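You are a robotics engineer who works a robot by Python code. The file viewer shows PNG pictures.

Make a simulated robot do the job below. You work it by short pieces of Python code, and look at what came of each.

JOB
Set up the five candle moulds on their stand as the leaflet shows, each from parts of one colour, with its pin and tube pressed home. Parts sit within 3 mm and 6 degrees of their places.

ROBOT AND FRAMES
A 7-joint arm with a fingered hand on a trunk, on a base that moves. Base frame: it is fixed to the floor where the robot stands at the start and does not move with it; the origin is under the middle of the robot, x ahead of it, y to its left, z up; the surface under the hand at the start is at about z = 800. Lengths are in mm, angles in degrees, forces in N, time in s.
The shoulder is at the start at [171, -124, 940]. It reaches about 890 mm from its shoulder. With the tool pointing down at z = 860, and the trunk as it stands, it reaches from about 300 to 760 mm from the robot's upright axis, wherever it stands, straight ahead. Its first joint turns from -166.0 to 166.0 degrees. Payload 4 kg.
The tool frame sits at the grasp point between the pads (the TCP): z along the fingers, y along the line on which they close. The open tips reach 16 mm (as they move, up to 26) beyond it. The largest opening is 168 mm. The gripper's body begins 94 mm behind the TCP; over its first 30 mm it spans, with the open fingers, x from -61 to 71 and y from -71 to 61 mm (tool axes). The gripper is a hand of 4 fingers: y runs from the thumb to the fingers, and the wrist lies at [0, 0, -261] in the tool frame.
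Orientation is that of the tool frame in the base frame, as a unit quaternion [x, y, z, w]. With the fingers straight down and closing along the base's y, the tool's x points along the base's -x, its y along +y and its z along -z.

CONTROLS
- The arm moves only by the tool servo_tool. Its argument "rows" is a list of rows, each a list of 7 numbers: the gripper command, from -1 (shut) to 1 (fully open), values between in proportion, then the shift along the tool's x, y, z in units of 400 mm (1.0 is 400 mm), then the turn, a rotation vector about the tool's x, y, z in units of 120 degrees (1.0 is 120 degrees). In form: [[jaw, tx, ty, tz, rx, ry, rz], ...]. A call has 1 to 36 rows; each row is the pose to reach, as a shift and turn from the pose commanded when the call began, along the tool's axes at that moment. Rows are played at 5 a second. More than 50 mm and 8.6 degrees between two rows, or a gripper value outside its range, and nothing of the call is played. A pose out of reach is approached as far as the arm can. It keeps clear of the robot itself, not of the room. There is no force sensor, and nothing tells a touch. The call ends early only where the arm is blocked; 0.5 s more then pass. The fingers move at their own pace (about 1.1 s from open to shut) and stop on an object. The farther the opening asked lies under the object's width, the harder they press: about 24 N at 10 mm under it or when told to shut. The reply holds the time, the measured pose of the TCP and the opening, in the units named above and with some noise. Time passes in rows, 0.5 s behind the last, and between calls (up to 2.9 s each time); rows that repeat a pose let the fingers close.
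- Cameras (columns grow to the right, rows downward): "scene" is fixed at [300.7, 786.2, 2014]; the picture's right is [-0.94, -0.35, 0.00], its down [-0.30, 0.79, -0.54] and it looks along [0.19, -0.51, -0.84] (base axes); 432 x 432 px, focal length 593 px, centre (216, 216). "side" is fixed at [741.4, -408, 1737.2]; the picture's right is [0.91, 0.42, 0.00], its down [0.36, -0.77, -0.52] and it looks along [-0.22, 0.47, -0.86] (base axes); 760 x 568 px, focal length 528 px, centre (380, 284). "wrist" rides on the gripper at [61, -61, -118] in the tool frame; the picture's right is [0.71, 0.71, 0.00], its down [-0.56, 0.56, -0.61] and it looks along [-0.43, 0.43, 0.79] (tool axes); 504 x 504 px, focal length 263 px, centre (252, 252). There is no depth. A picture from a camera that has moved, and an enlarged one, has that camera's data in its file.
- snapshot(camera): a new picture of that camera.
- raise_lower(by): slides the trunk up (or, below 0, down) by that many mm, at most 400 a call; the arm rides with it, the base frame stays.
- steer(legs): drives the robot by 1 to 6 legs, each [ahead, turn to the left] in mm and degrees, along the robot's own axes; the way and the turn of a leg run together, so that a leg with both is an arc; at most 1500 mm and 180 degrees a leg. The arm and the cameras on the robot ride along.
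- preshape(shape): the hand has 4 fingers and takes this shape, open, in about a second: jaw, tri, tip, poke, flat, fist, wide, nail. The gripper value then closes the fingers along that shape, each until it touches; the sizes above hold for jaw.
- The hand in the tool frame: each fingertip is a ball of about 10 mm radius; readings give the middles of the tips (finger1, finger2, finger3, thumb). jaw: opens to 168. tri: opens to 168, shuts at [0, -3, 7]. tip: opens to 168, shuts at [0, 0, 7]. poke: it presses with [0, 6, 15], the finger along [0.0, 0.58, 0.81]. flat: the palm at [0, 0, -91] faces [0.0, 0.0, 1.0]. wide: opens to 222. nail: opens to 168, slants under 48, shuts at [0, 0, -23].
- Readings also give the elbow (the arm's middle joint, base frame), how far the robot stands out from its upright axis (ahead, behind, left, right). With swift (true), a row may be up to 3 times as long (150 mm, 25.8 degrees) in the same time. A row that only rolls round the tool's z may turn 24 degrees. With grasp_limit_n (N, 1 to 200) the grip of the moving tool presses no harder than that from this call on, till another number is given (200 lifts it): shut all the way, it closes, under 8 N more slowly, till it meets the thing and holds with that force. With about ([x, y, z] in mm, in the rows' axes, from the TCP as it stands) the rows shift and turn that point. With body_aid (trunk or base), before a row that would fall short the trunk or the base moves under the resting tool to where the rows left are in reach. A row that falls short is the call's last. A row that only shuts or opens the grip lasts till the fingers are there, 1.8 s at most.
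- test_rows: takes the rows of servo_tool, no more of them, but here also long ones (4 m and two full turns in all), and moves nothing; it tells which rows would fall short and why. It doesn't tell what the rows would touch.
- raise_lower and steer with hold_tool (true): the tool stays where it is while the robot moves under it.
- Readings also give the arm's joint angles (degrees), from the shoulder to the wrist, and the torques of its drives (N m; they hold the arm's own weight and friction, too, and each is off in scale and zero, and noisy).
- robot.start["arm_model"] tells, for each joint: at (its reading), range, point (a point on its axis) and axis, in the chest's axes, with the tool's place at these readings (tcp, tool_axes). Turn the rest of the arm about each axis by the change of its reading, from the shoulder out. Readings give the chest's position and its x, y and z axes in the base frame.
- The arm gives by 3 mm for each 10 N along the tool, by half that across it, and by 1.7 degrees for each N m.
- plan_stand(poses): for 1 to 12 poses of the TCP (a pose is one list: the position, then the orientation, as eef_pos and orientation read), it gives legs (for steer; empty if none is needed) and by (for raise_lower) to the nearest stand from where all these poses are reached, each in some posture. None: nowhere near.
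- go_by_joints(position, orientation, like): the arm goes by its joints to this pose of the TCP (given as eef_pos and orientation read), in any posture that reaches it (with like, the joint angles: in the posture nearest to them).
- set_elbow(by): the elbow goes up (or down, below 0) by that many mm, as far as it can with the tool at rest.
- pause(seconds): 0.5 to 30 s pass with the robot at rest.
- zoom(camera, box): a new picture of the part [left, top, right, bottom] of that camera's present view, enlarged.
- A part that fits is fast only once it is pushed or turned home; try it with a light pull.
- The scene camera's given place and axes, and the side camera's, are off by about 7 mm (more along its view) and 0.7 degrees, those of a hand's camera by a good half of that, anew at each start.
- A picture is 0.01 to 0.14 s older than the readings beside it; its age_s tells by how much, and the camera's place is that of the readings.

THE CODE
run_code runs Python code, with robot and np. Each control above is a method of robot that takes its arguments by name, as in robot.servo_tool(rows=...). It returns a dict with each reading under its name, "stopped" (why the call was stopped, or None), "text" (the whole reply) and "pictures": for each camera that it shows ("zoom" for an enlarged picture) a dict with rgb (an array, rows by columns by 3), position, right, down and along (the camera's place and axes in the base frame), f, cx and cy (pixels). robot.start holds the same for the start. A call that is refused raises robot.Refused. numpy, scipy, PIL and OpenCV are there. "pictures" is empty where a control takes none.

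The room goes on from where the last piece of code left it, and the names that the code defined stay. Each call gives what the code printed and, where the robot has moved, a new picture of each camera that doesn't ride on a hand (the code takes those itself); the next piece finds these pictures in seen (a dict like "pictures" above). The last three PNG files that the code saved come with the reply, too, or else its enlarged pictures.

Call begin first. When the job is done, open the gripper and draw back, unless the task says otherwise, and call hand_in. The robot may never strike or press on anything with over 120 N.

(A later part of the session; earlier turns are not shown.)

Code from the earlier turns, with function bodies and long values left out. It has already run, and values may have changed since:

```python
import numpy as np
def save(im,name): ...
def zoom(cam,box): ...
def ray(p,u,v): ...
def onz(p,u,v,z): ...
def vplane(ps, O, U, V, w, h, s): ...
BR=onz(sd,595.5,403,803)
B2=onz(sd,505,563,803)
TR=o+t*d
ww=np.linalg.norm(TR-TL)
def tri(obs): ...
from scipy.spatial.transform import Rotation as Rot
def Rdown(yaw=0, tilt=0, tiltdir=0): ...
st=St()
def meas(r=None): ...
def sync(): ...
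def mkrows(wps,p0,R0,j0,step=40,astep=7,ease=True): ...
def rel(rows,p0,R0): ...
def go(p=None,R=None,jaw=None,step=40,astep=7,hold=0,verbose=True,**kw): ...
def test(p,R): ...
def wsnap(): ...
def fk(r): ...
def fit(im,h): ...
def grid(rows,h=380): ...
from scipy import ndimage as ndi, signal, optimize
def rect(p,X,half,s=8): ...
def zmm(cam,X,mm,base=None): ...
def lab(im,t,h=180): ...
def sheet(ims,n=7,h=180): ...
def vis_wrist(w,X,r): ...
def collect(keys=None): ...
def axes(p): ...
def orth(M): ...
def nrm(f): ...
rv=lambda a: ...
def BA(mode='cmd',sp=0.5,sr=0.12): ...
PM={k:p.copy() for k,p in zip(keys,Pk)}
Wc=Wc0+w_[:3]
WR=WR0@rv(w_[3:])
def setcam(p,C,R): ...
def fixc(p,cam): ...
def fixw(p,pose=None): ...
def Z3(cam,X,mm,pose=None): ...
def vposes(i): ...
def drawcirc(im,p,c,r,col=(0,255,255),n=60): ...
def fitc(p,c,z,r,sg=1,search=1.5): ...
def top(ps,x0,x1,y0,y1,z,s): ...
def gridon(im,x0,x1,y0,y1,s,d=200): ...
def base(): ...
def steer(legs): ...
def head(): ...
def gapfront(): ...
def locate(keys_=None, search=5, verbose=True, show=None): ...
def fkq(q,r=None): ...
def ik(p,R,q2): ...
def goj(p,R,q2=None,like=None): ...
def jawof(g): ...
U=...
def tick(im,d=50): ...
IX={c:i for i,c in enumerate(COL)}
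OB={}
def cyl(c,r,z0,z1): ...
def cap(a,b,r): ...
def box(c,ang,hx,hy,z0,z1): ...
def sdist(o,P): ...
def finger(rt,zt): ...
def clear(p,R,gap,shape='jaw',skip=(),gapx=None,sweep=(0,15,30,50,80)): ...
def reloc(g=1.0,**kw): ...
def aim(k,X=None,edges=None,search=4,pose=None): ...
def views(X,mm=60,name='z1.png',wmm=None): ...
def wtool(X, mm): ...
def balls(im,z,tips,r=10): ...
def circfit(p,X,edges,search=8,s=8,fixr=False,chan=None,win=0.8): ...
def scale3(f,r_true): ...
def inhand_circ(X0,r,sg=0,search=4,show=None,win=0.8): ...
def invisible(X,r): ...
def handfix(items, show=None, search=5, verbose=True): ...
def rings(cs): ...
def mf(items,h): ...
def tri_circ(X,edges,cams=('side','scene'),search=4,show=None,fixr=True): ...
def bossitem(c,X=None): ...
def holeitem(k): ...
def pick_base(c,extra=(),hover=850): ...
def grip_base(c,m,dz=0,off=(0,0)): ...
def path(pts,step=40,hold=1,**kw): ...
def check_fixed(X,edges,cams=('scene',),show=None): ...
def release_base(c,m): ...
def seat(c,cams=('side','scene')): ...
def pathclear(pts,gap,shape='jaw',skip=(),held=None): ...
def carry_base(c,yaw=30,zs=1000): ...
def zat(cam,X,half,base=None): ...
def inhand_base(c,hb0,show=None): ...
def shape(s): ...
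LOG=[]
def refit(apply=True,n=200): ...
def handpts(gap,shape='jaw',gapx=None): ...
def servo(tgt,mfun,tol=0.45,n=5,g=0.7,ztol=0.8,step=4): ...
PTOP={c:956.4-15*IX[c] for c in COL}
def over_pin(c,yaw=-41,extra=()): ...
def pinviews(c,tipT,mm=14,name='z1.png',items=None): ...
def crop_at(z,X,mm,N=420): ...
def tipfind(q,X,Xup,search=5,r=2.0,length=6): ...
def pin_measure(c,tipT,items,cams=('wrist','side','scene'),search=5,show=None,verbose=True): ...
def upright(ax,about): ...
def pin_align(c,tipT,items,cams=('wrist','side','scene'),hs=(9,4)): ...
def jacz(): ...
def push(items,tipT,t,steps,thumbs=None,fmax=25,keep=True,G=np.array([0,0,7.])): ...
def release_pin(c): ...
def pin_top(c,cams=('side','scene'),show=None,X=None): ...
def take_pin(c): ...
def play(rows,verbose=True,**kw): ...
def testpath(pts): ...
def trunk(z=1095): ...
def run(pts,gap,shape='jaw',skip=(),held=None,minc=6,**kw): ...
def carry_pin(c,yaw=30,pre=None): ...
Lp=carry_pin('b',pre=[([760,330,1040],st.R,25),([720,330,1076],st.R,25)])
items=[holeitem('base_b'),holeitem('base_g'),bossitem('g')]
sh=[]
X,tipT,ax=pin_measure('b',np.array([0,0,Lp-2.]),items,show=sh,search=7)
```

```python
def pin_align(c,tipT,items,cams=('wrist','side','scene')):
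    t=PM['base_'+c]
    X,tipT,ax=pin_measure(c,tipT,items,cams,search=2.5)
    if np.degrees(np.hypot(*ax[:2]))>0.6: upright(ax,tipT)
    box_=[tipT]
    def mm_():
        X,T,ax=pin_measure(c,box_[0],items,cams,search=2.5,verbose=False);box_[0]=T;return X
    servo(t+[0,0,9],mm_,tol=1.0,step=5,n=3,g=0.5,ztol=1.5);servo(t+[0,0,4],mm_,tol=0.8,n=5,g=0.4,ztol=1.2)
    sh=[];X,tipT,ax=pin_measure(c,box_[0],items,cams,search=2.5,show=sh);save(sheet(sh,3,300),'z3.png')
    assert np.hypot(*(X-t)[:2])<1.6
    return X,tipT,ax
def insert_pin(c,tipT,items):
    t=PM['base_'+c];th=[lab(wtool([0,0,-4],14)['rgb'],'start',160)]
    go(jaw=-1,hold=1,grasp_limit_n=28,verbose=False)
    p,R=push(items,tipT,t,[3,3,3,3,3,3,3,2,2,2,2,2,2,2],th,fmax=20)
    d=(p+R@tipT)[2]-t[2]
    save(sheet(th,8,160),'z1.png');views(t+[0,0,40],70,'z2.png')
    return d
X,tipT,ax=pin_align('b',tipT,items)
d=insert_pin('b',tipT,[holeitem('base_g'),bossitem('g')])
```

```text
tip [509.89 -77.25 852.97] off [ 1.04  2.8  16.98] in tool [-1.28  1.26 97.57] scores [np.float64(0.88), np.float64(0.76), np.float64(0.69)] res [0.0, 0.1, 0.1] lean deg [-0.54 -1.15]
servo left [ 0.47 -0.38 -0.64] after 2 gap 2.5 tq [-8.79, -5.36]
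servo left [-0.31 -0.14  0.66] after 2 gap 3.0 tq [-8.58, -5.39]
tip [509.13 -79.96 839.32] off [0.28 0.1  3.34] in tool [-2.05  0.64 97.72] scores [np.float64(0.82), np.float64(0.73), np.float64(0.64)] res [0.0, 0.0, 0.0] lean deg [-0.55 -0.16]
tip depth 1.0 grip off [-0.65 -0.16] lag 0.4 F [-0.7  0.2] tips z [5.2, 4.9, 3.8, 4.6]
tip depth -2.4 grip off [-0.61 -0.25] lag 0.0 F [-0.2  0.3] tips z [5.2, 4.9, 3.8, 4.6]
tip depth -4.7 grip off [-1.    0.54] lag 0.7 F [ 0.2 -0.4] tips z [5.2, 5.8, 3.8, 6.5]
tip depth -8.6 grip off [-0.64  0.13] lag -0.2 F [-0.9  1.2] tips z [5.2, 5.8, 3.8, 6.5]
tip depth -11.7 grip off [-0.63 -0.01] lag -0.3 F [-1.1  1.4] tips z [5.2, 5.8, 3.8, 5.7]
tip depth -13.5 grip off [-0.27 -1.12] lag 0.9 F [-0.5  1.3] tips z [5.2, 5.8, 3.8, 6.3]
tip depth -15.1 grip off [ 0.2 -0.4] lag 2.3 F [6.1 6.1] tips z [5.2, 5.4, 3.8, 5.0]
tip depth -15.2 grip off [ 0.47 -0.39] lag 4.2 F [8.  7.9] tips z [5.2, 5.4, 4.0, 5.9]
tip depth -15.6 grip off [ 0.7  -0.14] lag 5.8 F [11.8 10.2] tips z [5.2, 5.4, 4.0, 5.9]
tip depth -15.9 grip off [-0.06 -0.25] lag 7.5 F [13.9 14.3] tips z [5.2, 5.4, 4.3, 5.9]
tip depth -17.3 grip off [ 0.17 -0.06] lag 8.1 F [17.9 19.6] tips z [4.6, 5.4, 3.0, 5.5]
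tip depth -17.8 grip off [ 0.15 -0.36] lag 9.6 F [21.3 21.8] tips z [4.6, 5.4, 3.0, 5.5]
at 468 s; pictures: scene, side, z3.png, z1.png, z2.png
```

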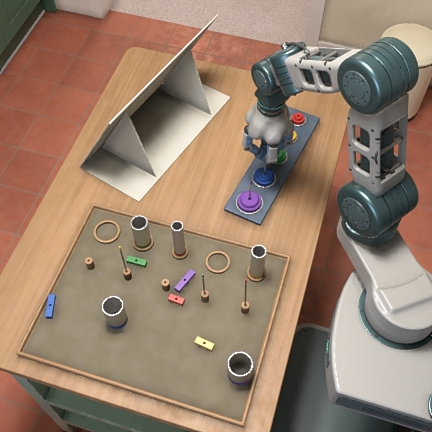

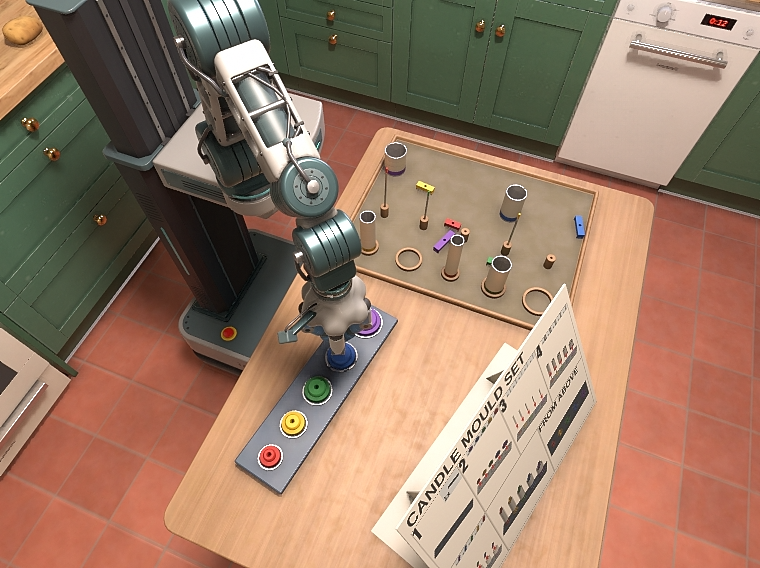

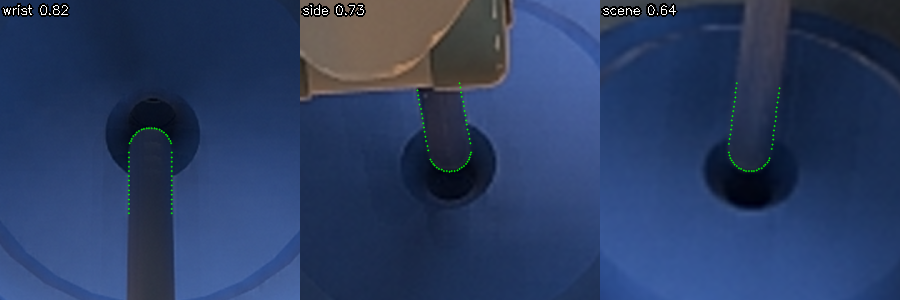

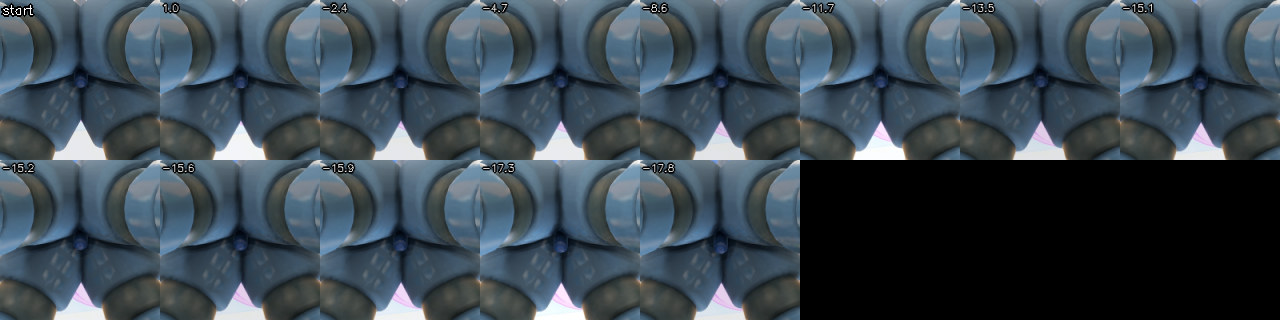

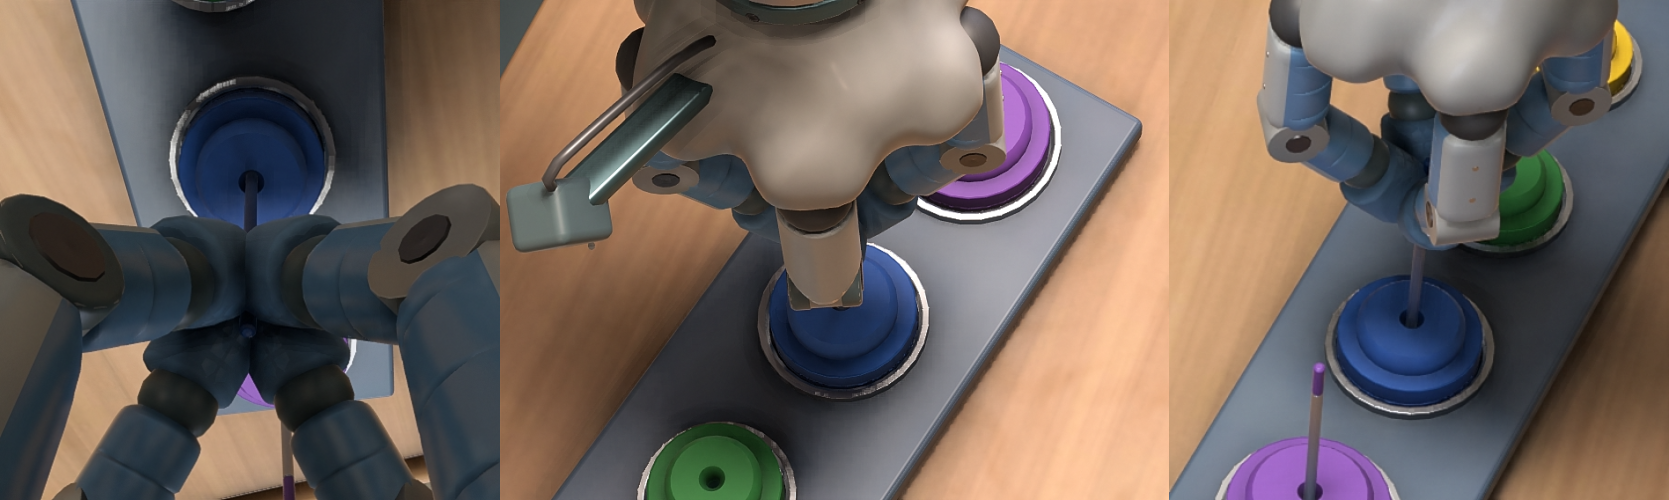

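```python
def ease(items,tipT,t,dz):
    go(st.p+[0,0,dz],step=2,hold=1,verbose=False);p,R=handfix(items,verbose=False)
    print('eased: depth %.1f'%((p+R@tipT)[2]-t[2]),'lag %.1f'%(p[2]-st.p[2]),st.last['joint torques'][2:4])
its=[holeitem('base_g'),bossitem('g')]
ease(its,tipT,PM['base_b'],9.5)
release_pin('b')
run([([545,130,1030],Rdown(0)),([600,400,1030],Rdown(-41))],24)
sh=[]
for c_ in 'pb': pin_top(c_,show=sh);seat(c_)
pin_top('g',X=PM['pin_g']-[0,0,1])
save(sheet(sh,4,300),'z2.png')
```

```text
eased: depth -16.1 lag 0.5 [-8.09, -4.19]
at [ 508.9  -80.  1019.5] err [-0.46  0.39 -0.5 ] rot [0.06 0.25 0.07] gap 25.4 q [52.0, -15.2, -0.7, 113.4, 0.3, 67.4, -148.4]
(79.1, 'sp_b', 'th', array([ 511.,  -71., 1020.])) every row is in reach
at [ 601.2  399.6 1028. ] err [ 1.2 -0.4 -2. ] rot [-0.25 -0.03 -0.11] gap 25.4 q [-11.3, -10.5, 4.0, 106.0, 0.5, 70.2, -23.8]
pin top p [515.74   5.26 904.09] over base [-2.12  1.93 68.  ] rise vs tray 9.7 [0.9, 0.9] [np.float64(0.85), np.float64(0.26)]
seat p [517.06   4.14 834.14] off [-0.87  0.89] [0.3, 0.3] [np.float64(0.88), np.float64(0.16)]
pin top b [508.88 -80.41 923.91] over base [ 0.03 -0.36 87.93] rise vs tray 14.5 [0.1, 0.1] [np.float64(0.85), np.float64(0.67)]
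seat b [508.04 -79.68 834.01] off [-0.76  0.86] [0.3, 0.3] [np.float64(0.85), np.float64(0.08)]
pin top g [528.25 275.01 925.06] over base [ 28.36 432.44  89.14] rise vs tray 0.7 [0.0, 0.0] [np.float64(0.75), np.float64(0.81)]
at 479 s; pictures: scene, side, z2.png
```

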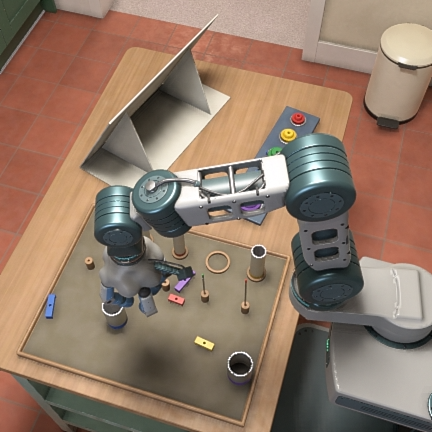

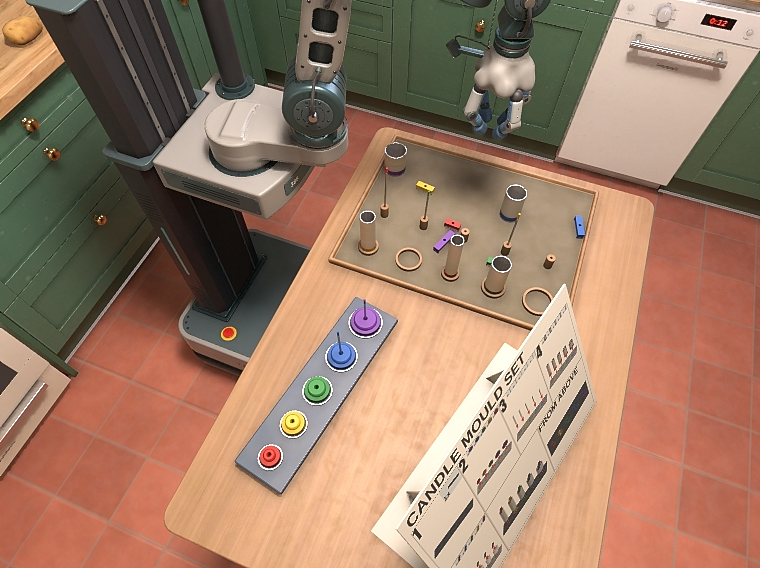

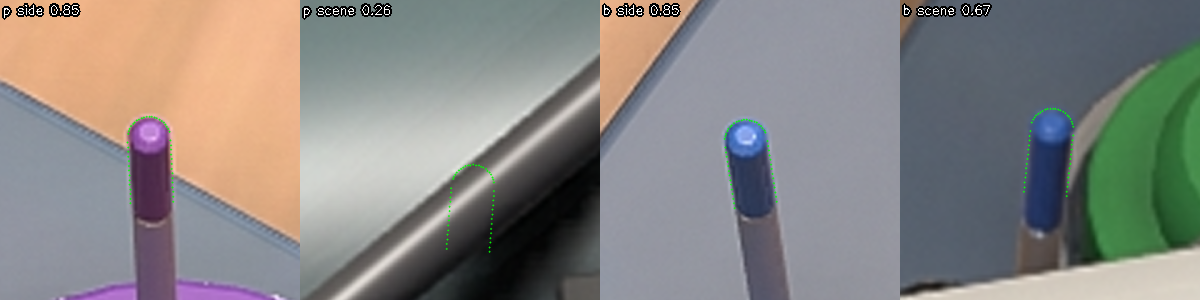

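```python
def top_side(c):
    X=np.r_[PM['base_'+c][:2],PTOP[c]+11];q=crop_at(Z3('side',X,14),X,14);b,sc,im=tipfind(q,X,X-[0,0,30],4)
    o,d=ray(q,*b);t_=((X-o)[:2]@d[:2])/(d[:2]@d[:2]);P=o+t_*d;print(c,'top by side only',P,(P-X)[:2],'%.2f'%sc);return P
top_side('p');top_side('b')
O=TR-U*(ww+10)-V0*10 if 'V0' in globals() else None
Vl=(BR-TR)/np.linalg.norm(BR-TR);Ul=(BR-B2)/np.linalg.norm(BR-B2);O=TR-Ul*(ww+10)-Vl*10
zs_=[zoom('side',b) for b in [[470,440,597,535],[470,470,597,565]]]
im=vplane(zs_,O+Ul*115+Vl*195,Ul,Vl,155,92,10)
save(tick(im),'z1.png')
im=vplane([zoom('side',[410,473,537,568])],O+Ul*25+Vl*215,Ul,Vl,95,75,10)
save(tick(im),'z2.png')
im=vplane([zoom('side',[500,320,627,415])],O+Ul*315+Vl*85,Ul,Vl,105,75,10)
save(tick(im),'z3.png')
```

```text
p top by side only [517.84   3.31 908.72] [-0.02 -0.01] 0.83
b top by side only [508.63 -80.21 923.34] [-0.22 -0.16] 0.85
at 479 s; pictures: z1.png, z2.png, z3.png
```

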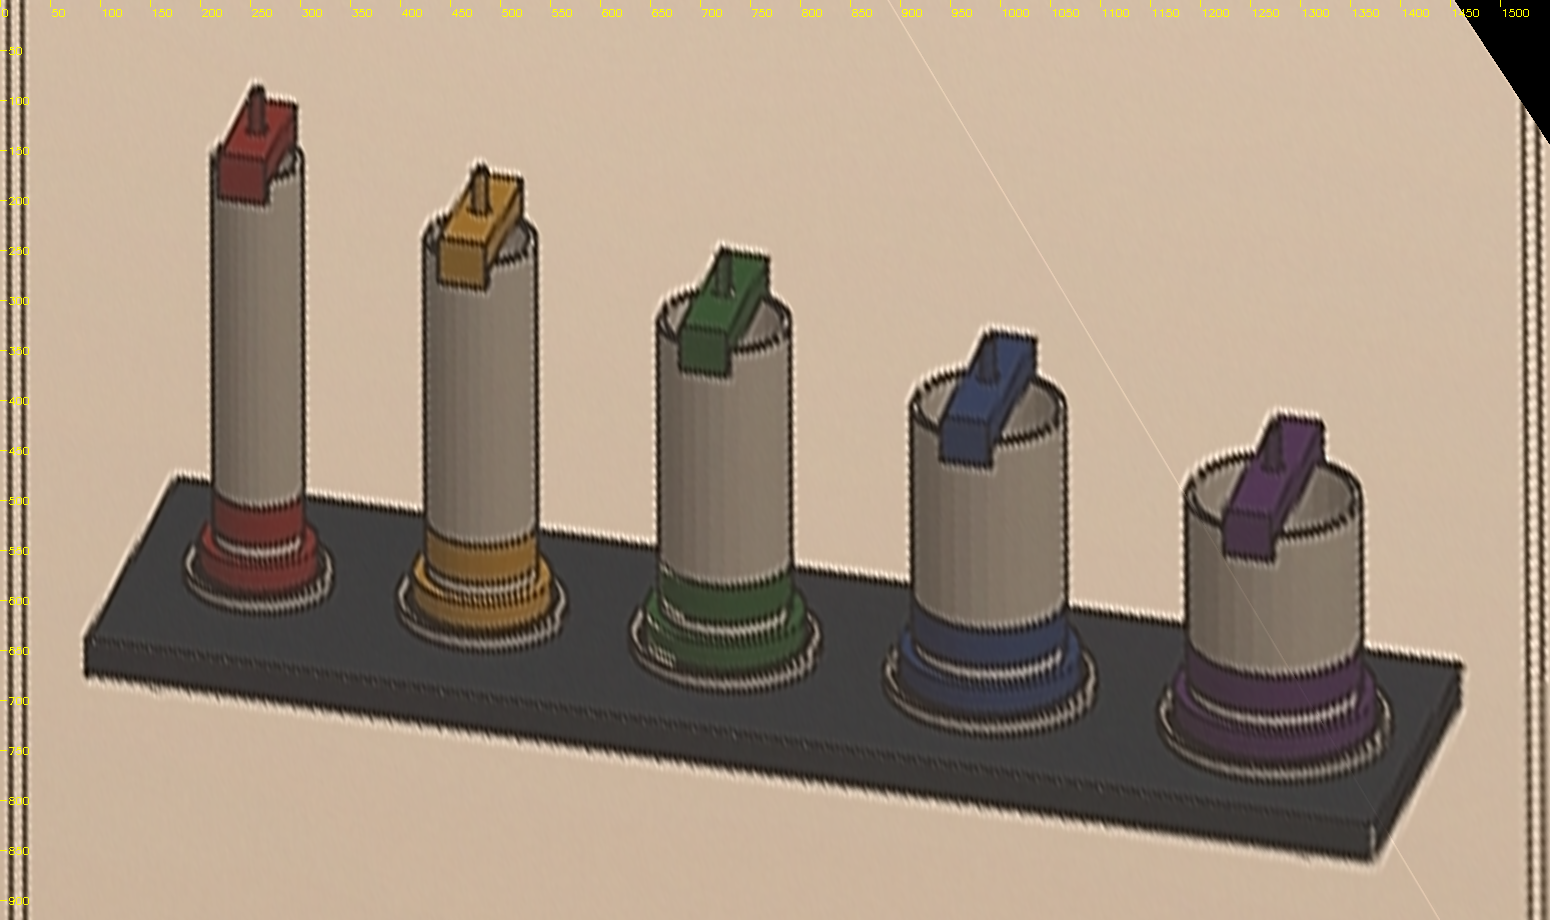

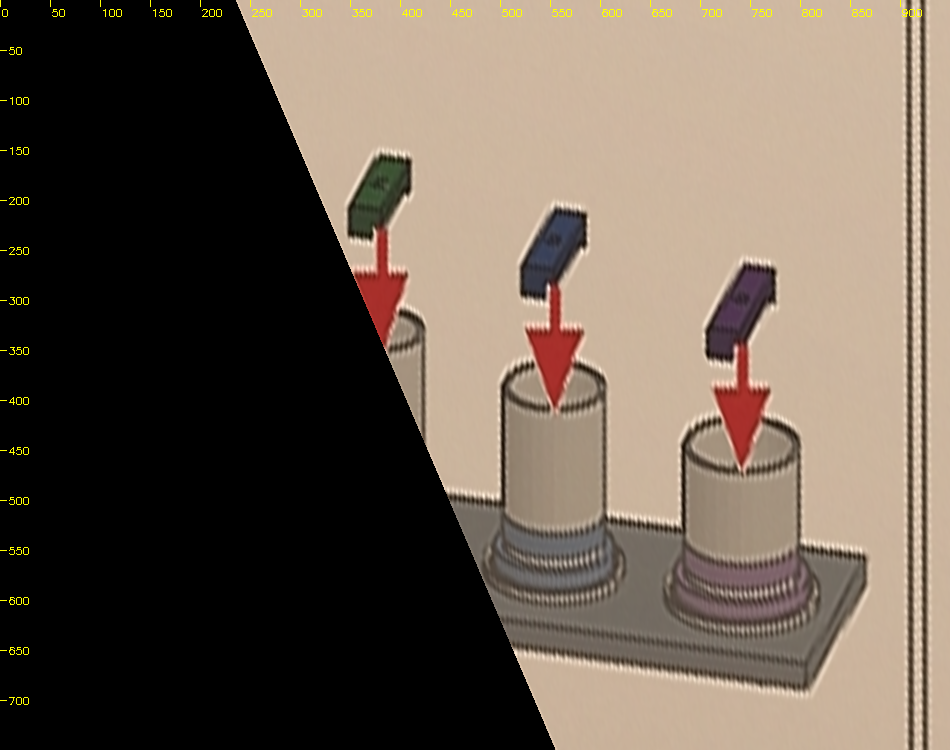

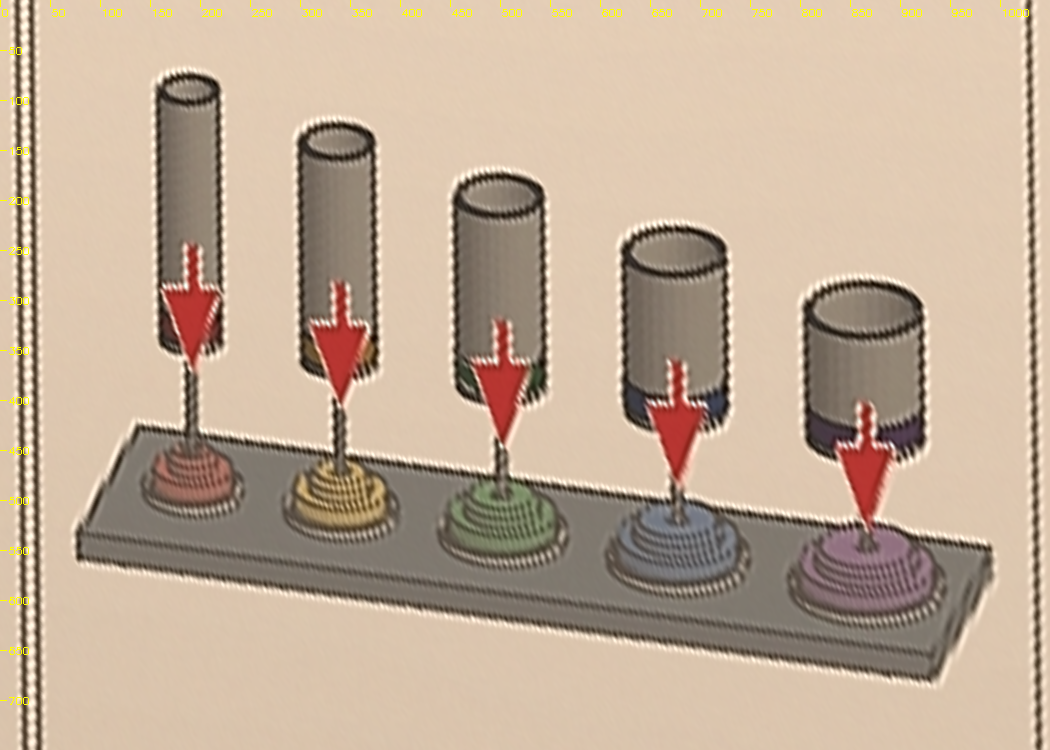

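```python
def over_pin(c,yaw=-41,extra=(),via=True):
    k='pin_'+c;xy=PM['hold_'+c][:2];R=Rdown(yaw)
    pts=[([st.p[0],st.p[1],max(st.p[2],1020)],st.R)]+([([540,170,1020],Rdown(-10))] if via else [])+[(np.r_[xy,1010],R),(np.r_[xy,PTOP[c]+22],R,20)]
    go(jaw=jawof(24),hold=1,verbose=False)
    run(pts,24,skip=[k])
    items=[holeitem('hold_'+c)]+[holeitem(e) for e in extra]
    m=mf(items,np.zeros(3))
    servo(np.r_[xy,PTOP[c]+22],m,tol=1.5,n=2,ztol=3)
    servo(np.r_[xy,PTOP[c]-5],m,step=8,tol=0.7,n=4,g=0.5,ztol=1.2)
    sh=[];handfix(items,sh);sh.append(wtool([0,0,25],45)['rgb']);save(sheet(sh,4,300),'z2.png')
over_pin('g',extra=['br_r','br_p'],via=False)
take_pin('g')
Lp=carry_pin('g',yaw=28)
items=[holeitem('base_g'),holeitem('base_y'),bossitem('y')]
sh=[];X,tipT,ax=pin_measure('g',np.array([0,0,Lp-3.]),items,show=sh,search=7);handfix(items,sh)
save(sheet(sh,3,300),'z1.png')
```

```text
(55.0, 'pin_r', 'f1', array([526., 275., 948.])) every row is in reach
at [526.2 274.6 947.2] err [ 0.54 -0.4  -1.2 ] rot [-0.11  0.04 -0.07] gap 25.4 q [0.1, -9.3, -11.7, 140.2, 0.2, 51.4, -36.1]
servo left [-0.64 -1.09  1.87] after 0 gap 25.4 tq [-5.25, -5.04]
servo left [ 0.31 -0.62 -0.31] after 3 gap 25.4 tq [-5.79, -4.94]
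handfix ['hold_g', 'br_r', 'br_p'] true-cmd [-0.54  2.09 -0.51] true-meas [-0.65 -0.67  0.3  -0.   -0.02  0.02] res [-0.5 -1.1  0.   0.1 -0.2  0.1  0.1 -0. ]
[[7.9, -0.7, 4.4], [0.2, 11.5, 6.4], [-7.9, -0.3, 3.7], [-0.4, -5.0, 4.7]]
(50.8, 'sp_b', 'held', array([ 541.,  -78., 1084.])) every row is in reach
at [ 498.3 -157.9  966.3] err [-1.58 -0.47 -0.7 ] rot [ 0.03 -0.11 -0.09] gap 3.1 q [59.8, -15.0, 12.2, 108.8, -0.2, 58.9, -159.0]
tip [ 498.78 -158.11  854.53] off [-1.11 -0.68 18.61] in tool [  1.24  -1.28 111.6 ] scores [np.float64(0.8), np.float64(0.85), np.float64(0.64)] res [0.1, 0.1, 0.1] lean deg [0.14 0.89]
handfix ['base_g', 'base_y', 'boss_y'] true-cmd [-0.87  0.93 -0.86] true-meas [ 0.72  1.39 -0.16  0.02 -0.02  0.12] res [  0.5  -0.1   0.4  -0.1  -0.3   0.3 -11.2  13.4]
at 500 s; pictures: scene, side, z2.png, z3.png, z1.png
```

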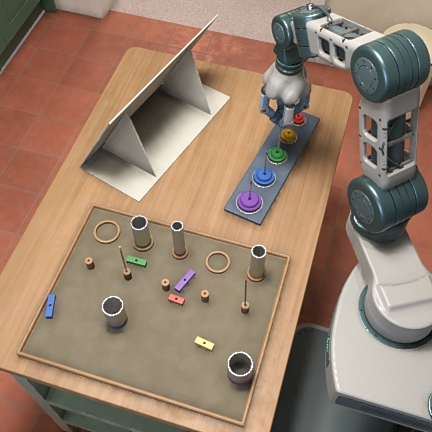

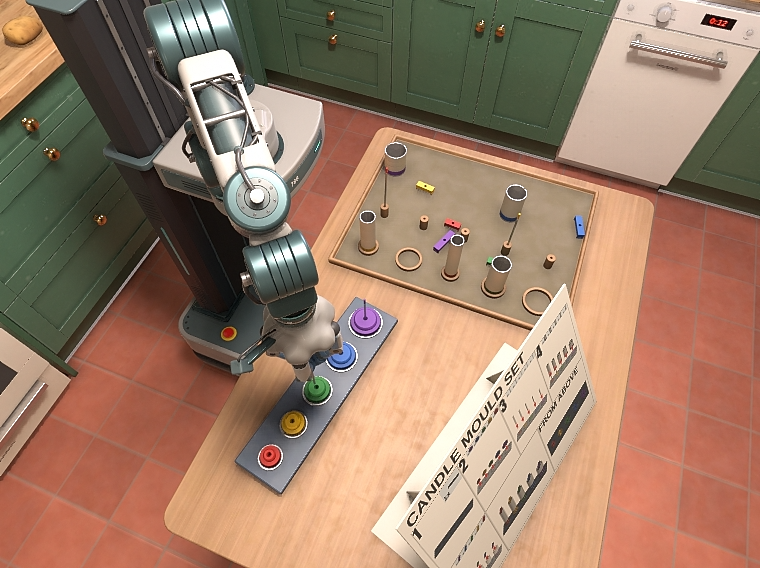

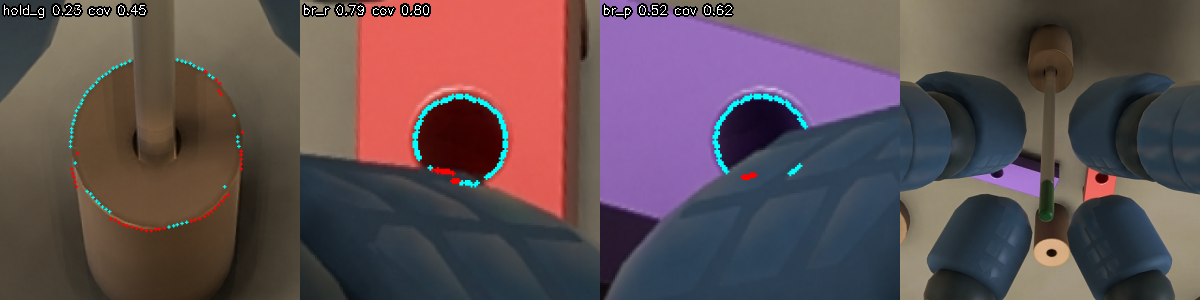

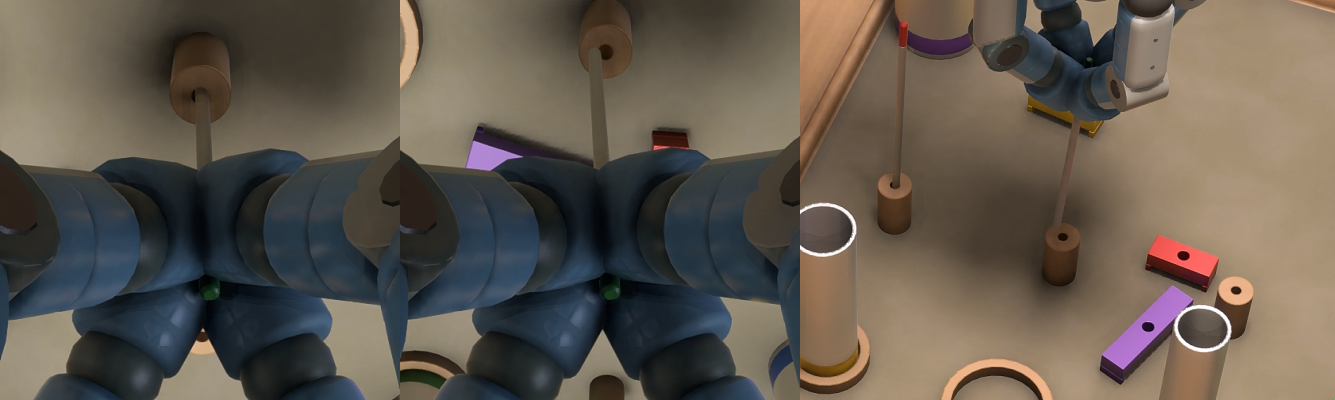

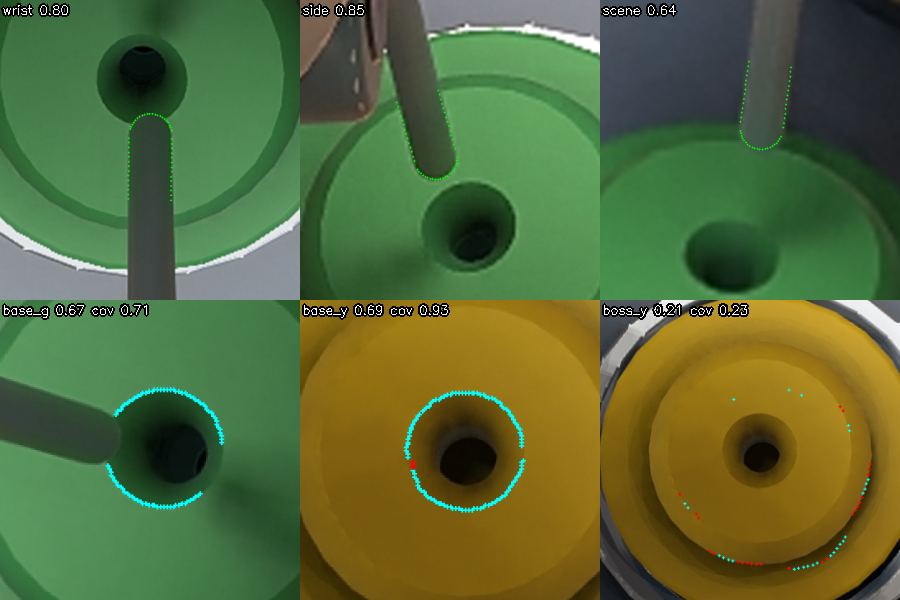

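```python
def handfix(items,show=None,search=5,verbose=True):
    pm,Rm=meas();pose=((pm+st.p)/2 if np.linalg.norm(pm-st.p)<4 else pm,Rm);ob=[]
    for nme,X,ed in items:
        if invisible(X,ed[-1][0]): continue
        z=Z3('wrist',X,ed[-1][0]+10,pose);f=circfit(z,X,ed,search=search)
        if f['cover']<0.6: f=circfit(z,X,ed,search=search,fixr=True)
        if show is not None: show.append(lab(f['im'],'%s %.2f cov %.2f'%(nme,f['score'],f['cover']),300))
        if f['cover']>(0.42 if len(ed)==1 else 0.2) and f['score']>0.12:
            Rc=pose[1]@WR;Xc=Rc.T@(f['X']-z['position'])
            dist=np.linalg.norm(Xc)*np.mean([e[0] for e in ed])/np.mean(f['r']) if f['cover']>=0.6 else None
            ob.append((nme,X,Xc[:2]/Xc[2],dist,0.1 if f['cover']>0.55 else 0.25,np.linalg.norm(Xc)*0.06/ed[-1][0]))
    def res(x):
        p=pm+x[:3];R=rv(x[3:])@Rm;C=p+R@Wc;Rc=R@WR;o=[]
        for nme,X,n,dist,sg,sd_ in ob:
            Xc=Rc.T@(X-C);o+=list((Xc[:2]/Xc[2]-n)*Xc[2]/sg)
            if dist: o.append((np.linalg.norm(Xc)-dist)/sd_)
        return np.r_[o,x[:3]/1.0,x[3:]/0.12]
    so=optimize.least_squares(res,np.zeros(6),loss='soft_l1')
    p=pm+so.x[:3];R=rv(so.x[3:])@Rm;st.nob=len(ob)
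    if verbose: print('handfix',[o[0] for o in ob],'true-cmd',p-st.p,'true-meas',so.x,'res',so.fun[:-6].round(1))
    return p,R
def pin_grip(c,tipT,show=None):
    zt=tipT[2]-(150-15*IX[c]-2.3);X=np.array([0,0,zt])
    q=crop_at(wtool(X,12),X,10);b,sc,im=tipfind(q,X,X+[0,0,30],3,length=3)
    T=onz(q,*b,zt);ft=np.array(st.last['fingertips'])
    Gf=np.array([(ft[0,0]+ft[2,0])/2,(ft[1,1]+ft[3,1])/2,6]);G=T+(tipT-T)*(6-zt)/(tipT[2]-zt)
    print('top in tool',T,'%.2f'%sc,'grip',G,'by fingers',Gf)
    if show is not None: show.append(lab(im,'top %.2f'%sc,300))
    return G if sc>0.3 and np.linalg.norm(G-Gf)<3 else (Gf+[0,0,6])/2
GP=np.array([0,0,7.])
_pm=pin_measure
def pin_measure(c,tipT,items,cams=('wrist','side','scene'),search=5,show=None,verbose=True):
    X,T,ax=_pm(c,tipT,items,cams,search,show,verbose)
    p,R=st.true;ax=p+R@GP-X;ax/=np.linalg.norm(ax)
    if verbose: print('   lean with grip point',np.degrees(ax[:2]))
    return X,T,ax
def insert_pin(c,tipT,items):
    t=PM['base_'+c];th=[lab(wtool([0,0,-4],14)['rgb'],'start',160)]
    go(jaw=-1,hold=1,grasp_limit_n=28,verbose=False)
    p,R=push(items,tipT,t,[3,3,3,3,3,3,3,2,2,2,2,2,2,2,2],th,fmax=21,G=GP)
    save(sheet(th,8,160),'z1.png');views(t+[0,0,40],70,'z2.png')
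    return p[2]-st.p[2]
sh=[];GP=pin_grip('g',tipT,sh);save(sheet(sh,3,300),'z2.png')
X,tipT,ax=pin_align('g',tipT,items)
lag=insert_pin('g',tipT,items)
```

```text
top in tool [-0.1  2.  -6.1] 0.70 grip [0.04 1.66 6.  ] by fingers [-0.1  2.1  6. ]
tip [ 498.73 -158.12  854.42] off [-1.15 -0.68 18.5 ] in tool [  1.25  -1.25 111.8 ] scores [np.float64(0.8), np.float64(0.87), np.float64(0.61)] res [0.1, 0.0, 0.0] lean deg [0.15 0.87]
   lean with grip point [-0.29  1.65]
servo left [0.18 0.29 0.16] after 1 gap 3.9 tq [-10.99, -5.64]
servo left [ 0.09  0.64 -0.01] after 1 gap 3.9 tq [-11.11, -5.9]
tip [ 499.81 -158.06  839.94] off [-0.08 -0.63  4.02] in tool [  1.54  -1.05 111.79] scores [np.float64(0.82), np.float64(0.82), np.float64(0.64)] res [0.1, 0.1, 0.0] lean deg [ 0.68 -0.92]
   lean with grip point [ 0.23 -0.14]
tip depth 0.4 grip off [-0.39 -1.68] lag -0.7 F [-0.3  0.4] tips z [4.4, 4.0, 4.8, 5.7]
tip depth -1.0 grip off [0.08 0.15] lag 0.9 F [-0.1  0.2] tips z [4.4, 4.0, 4.8, 5.7]
tip depth -4.9 grip off [-0.19  0.71] lag 0.0 F [-0.1  0.6] tips z [4.4, 4.0, 4.8, 5.7]
tip depth -8.3 grip off [ 0.34 -0.6 ] lag -0.4 F [-0.3  0.3] tips z [4.4, 4.0, 4.8, 5.7]
tip depth -11.3 grip off [ 0.29 -0.29] lag -0.4 F [-0.5  1.2] tips z [4.4, 4.0, 4.8, 5.7]
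tip depth -14.3 grip off [ 0.25 -0.55] lag -0.4 F [-0.7  1.3] tips z [4.4, 4.0, 4.8, 5.7]
tip depth -15.1 grip off [-0.13  0.1 ] lag 1.8 F [4.3 5.6] tips z [4.4, 4.0, 4.8, 5.7]
tip depth -15.5 grip off [-0.26 -0.02] lag 3.4 F [7.3 8.2] tips z [4.4, 4.0, 4.8, 5.7]
tip depth -15.9 grip off [ 0.47 -0.16] lag 5.0 F [10.8  9.5] tips z [4.4, 4.0, 3.8, 5.7]
tip depth -16.0 grip off [ 0.64 -0.7 ] lag 6.9 F [12.7 11.4] tips z [4.4, 4.0, 3.8, 5.7]
tip depth -18.9 grip off [ 0.77 -0.92] lag 6.0 F [15.5 15.9] tips z [2.4, 5.3, 3.8, 3.9]
tip depth -23.3 grip off [ 0.41 -0.55] lag 3.6 F [ 8.4 10.8] tips z [3.2, 5.3, 3.8, 5.6]
tip depth -27.2 grip off [ 0.02 -0.14] lag 1.8 F [6.6 7.1] tips z [3.2, 5.9, 4.3, 5.6]
tip depth -30.5 grip off [-0.17  0.68] lag 0.4 F [5.6 8.4] tips z [3.2, 5.4, 4.3, 4.8]
tip depth -33.9 grip off [0.4  0.89] lag -1.0 F [2.6 4. ] tips z [1.7, 6.2, 2.6, 3.3]
at 536 s; pictures: scene, side, z3.png, z1.png, z2.png
```

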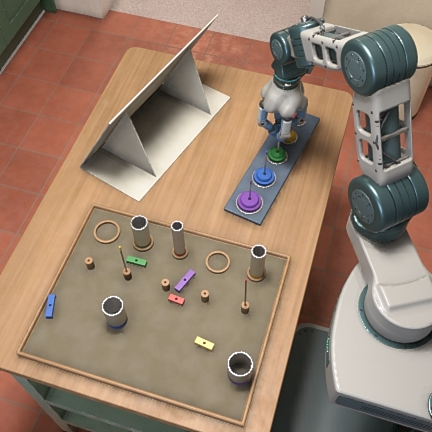

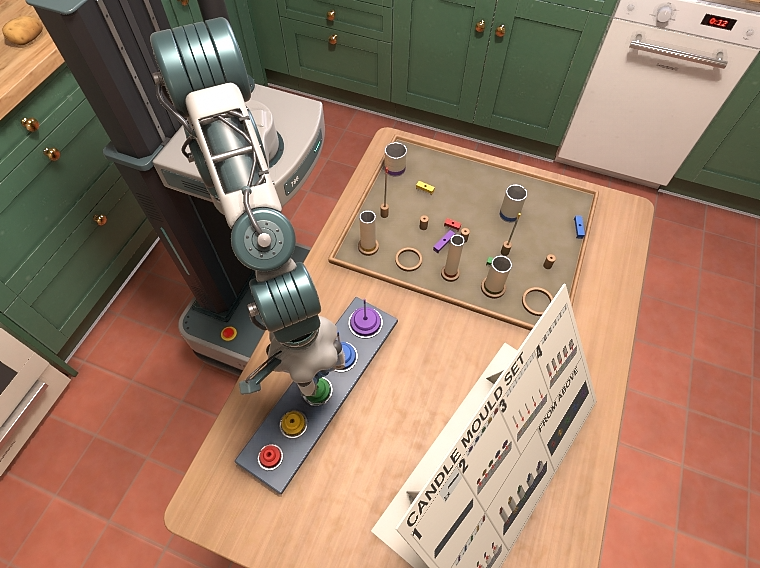

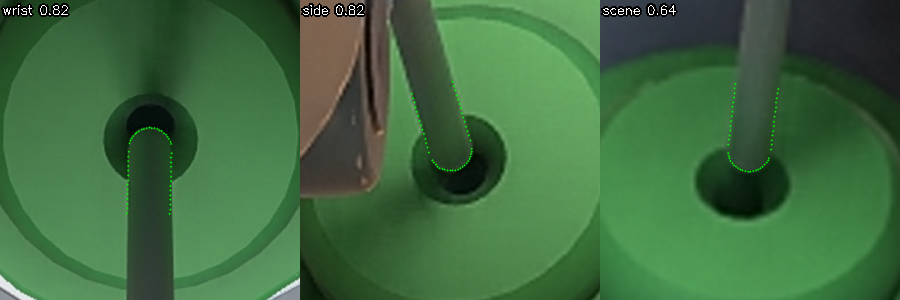

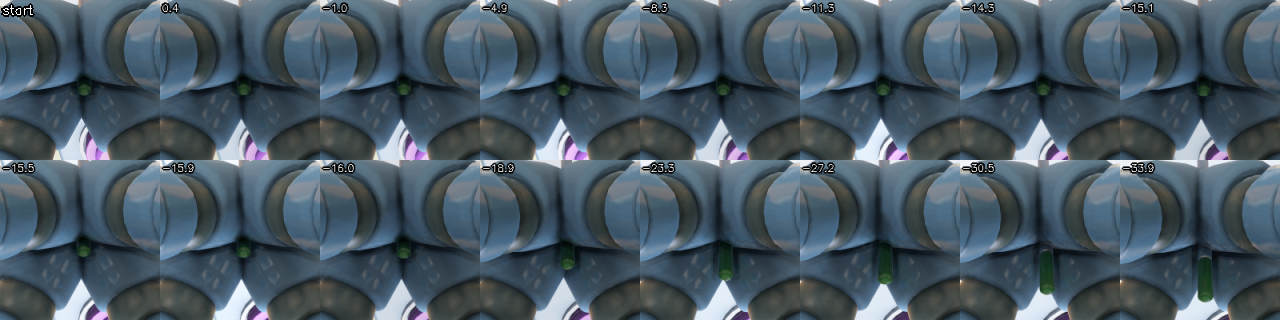

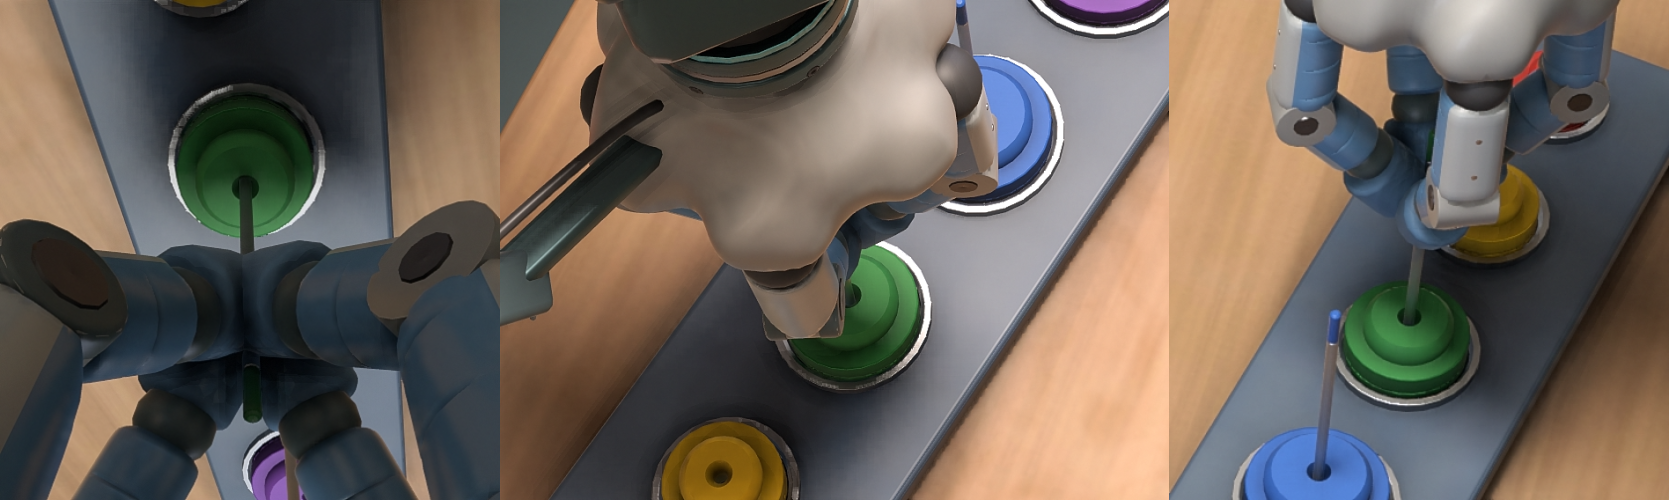

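```python
def base_z(c):
    X=PM['base_'+c];z=Z3('scene',X,25);f=circfit(z,X,[(8.0+3*IX[c],0)],search=4,fixr=True);f2=circfit(z,X,[(4.4,1)],search=4,fixr=True)
    out=[]
    for g in (f,f2):
        o,d=ray(z,*g['uv']);t_=((X-o)[:2]@d[:2])/(d[:2]@d[:2]);out.append(((o+t_*d-X).round(1),round(g['cover'],2)))
    print('base',c,'moved',out);return crop_at(z,X,35)['rgb']
ims=[base_z('g')];p0=handfix([holeitem('base_y')],verbose=False)[0]
for i in range(2):
    go(st.p+[0,0,2.2],step=1,hold=1,verbose=False);print(handfix([holeitem('base_y')],verbose=False)[0]-p0,st.last['joint torques'][2:4]);ims.append(base_z('g'))
save(grid([ims],420),'z1.png')
```

```text
base g moved [(array([0.1, 0. , 1.5]), np.float64(0.57)), (array([0. , 0. , 1.9]), np.float64(0.86))]
[0.17 0.01 0.4 ] [-11.68, -5.78]
base g moved [(array([0., 0., 3.]), np.float64(0.66)), (array([0. , 0. , 3.5]), np.float64(0.86))]
[ 0.5  -0.75  2.62] [-11.34, -5.48]
base g moved [(array([-0.9, -0.2,  3.8]), np.float64(0.29)), (array([-2.6, -0.6,  3.1]), np.float64(0.02))]
at 539 s; pictures: scene, side, z1.png
```

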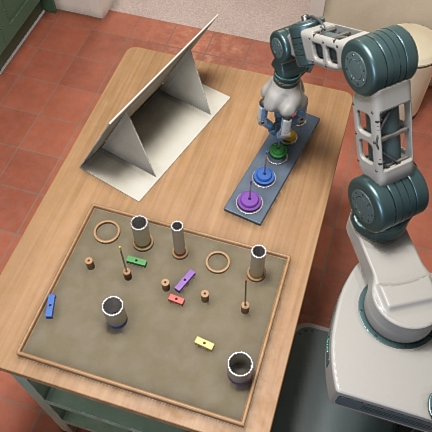

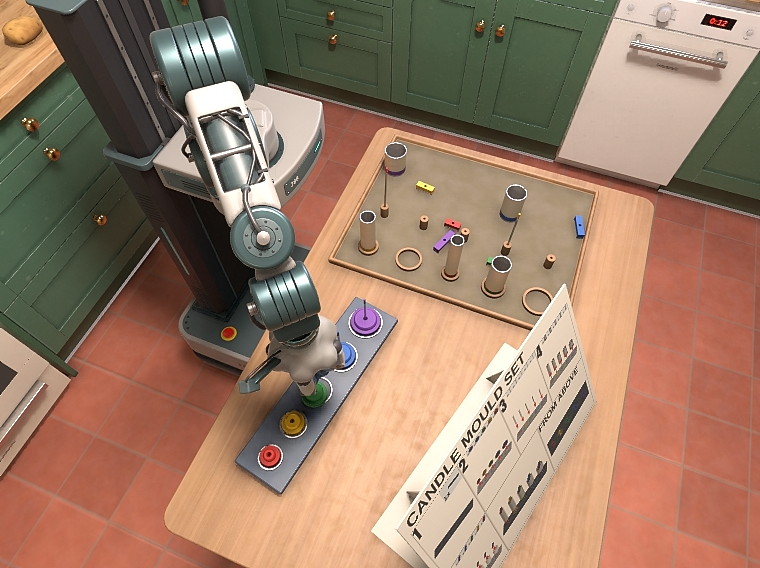

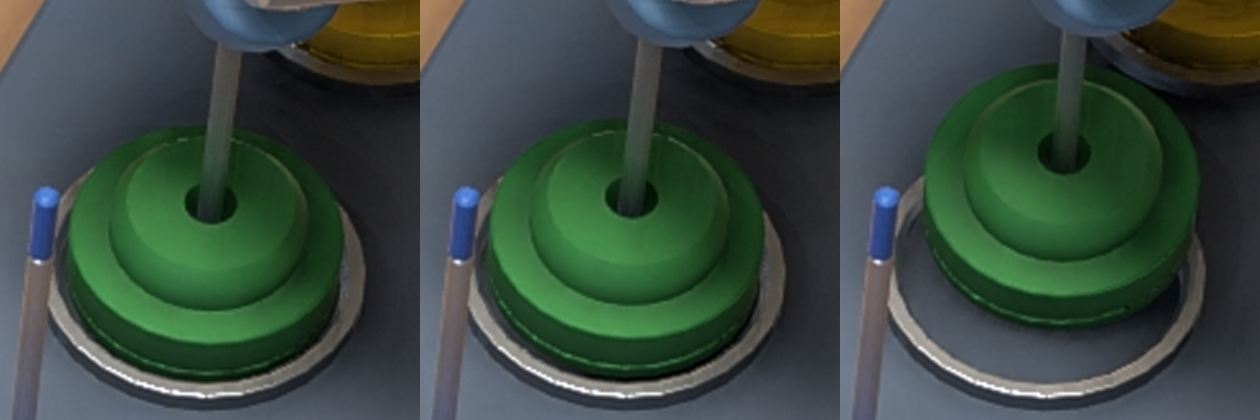

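```python
print(st.last['fingertips'],st.last['finger_gap'])
def find_base(c,X0,show=None,search=10,cams=('wrist','side','scene'),items=None):
    p,R=handfix(items,verbose=False);st.true=(p,R);X=np.array(X0,float);zs=[Z3(cam,X,35,(p,R)) for cam in cams]
    for it in range(2):
        fs=[circfit(z,X,[(4.4,1)],search=search if it==0 else 1.5,fixr=True) for z in zs]
        ob=[(f['p'],*f['uv']) for f in fs if f['cover']>0.45]
        if len(ob)<2: break
        X,e=tri(ob)
    if show is not None: show+=[lab(f['im'],'%s %.2f'%(cam,f['cover']),300) for cam,f in zip(cams,fs)]
    assert len(ob)>=2
    return X,e
views(PM['base_g']+[0,0,20],50,'z2.png')
sh=[]
try:
    X,e=find_base('g',PM['base_g']+[-2,-4,6],sh,items=[holeitem('base_y')]);print(X,X-PM['base_g'],e)
finally: save(sheet(sh,3,300),'z1.png')
```

```text
[[6.0, 0.6, 2.1], [0.2, 10.7, 6.2], [-6.3, -0.1, 3.3], [-0.2, -4.1, 4.6]] 3.7
[ 500.8  -166.47  840.14] [ 0.92 -9.04  4.22] [0.1, 0.1]
at 539 s; pictures: z2.png, z1.png
```

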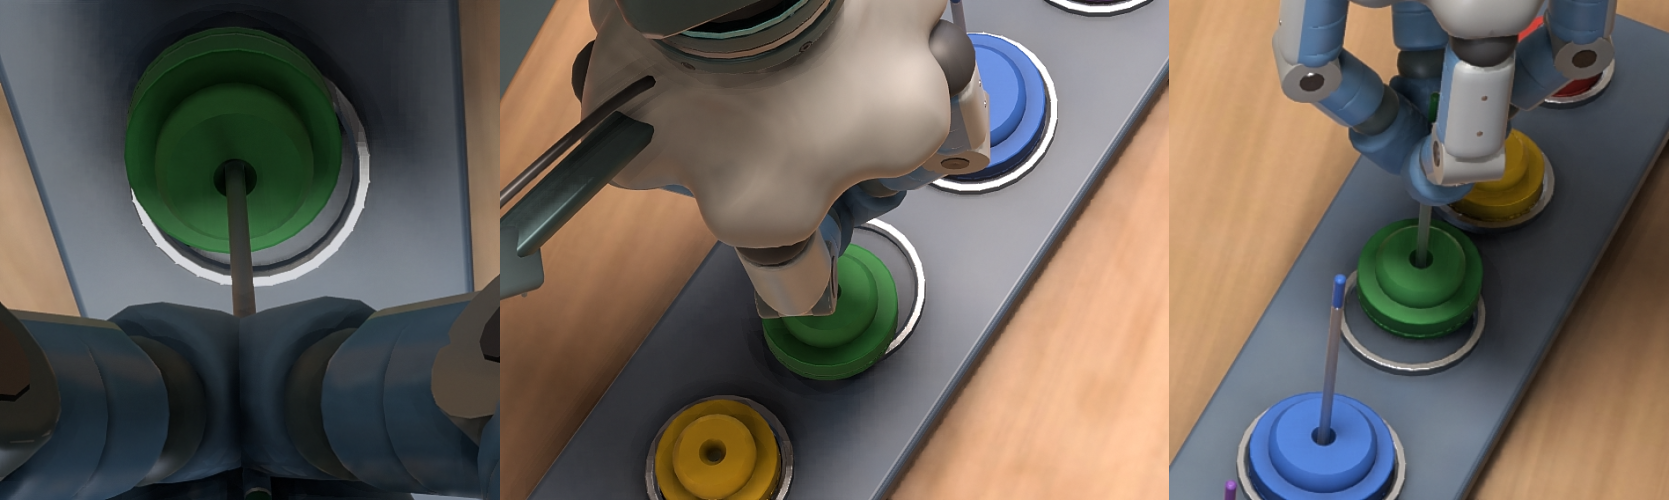

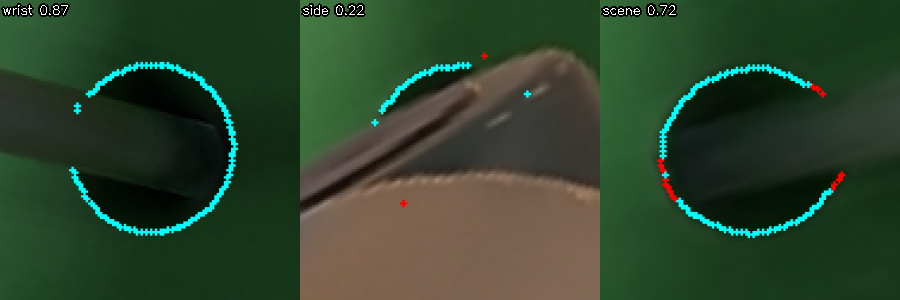

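```python
its=[holeitem('base_y')]
hT=st.true[1].T@(X-st.true[0])
def gbase(search=6,verbose=True):
    global hT
    p,R=handfix(its,verbose=False);sh=[]
    X,e=find_base('g',p+R@hT,sh,search=search,items=its);p,R=st.true;hT=R.T@(X-p)
    ft=np.array(st.last['fingertips']);G=np.array([(ft[0,0]+ft[2,0])/2,(ft[1,1]+ft[3,1])/2*0.7,5]);ax=p+R@G-X;ax/=np.linalg.norm(ax)
    if verbose: print('base off',X-np.r_[PM['ring_g'][:2],835.9],'tool',hT,'lean',np.degrees(ax[:2]),e)
    save(sheet(sh,3,300),'z1.png');return X,ax
go(st.p+[0,0,6],step=1.5,hold=2,verbose=False)
X,ax=gbase(10)
upright(ax,np.array([0,2,5.]))
X,ax=gbase()
views(PM['base_g']+[0,0,20],50,'z2.png')
```

```text
base off [-0.38 -9.11  9.85] tool [ 5.44 -8.43 78.54] lean [0.06 7.36] [0.1, 0.1]
base off [-0.82 -1.   10.07] tool [ 6.19 -9.38 78.38] lean [0.61 1.73] [0.1, 0.1, 0.0]
at 543 s; pictures: scene, side, z1.png, z2.png
```

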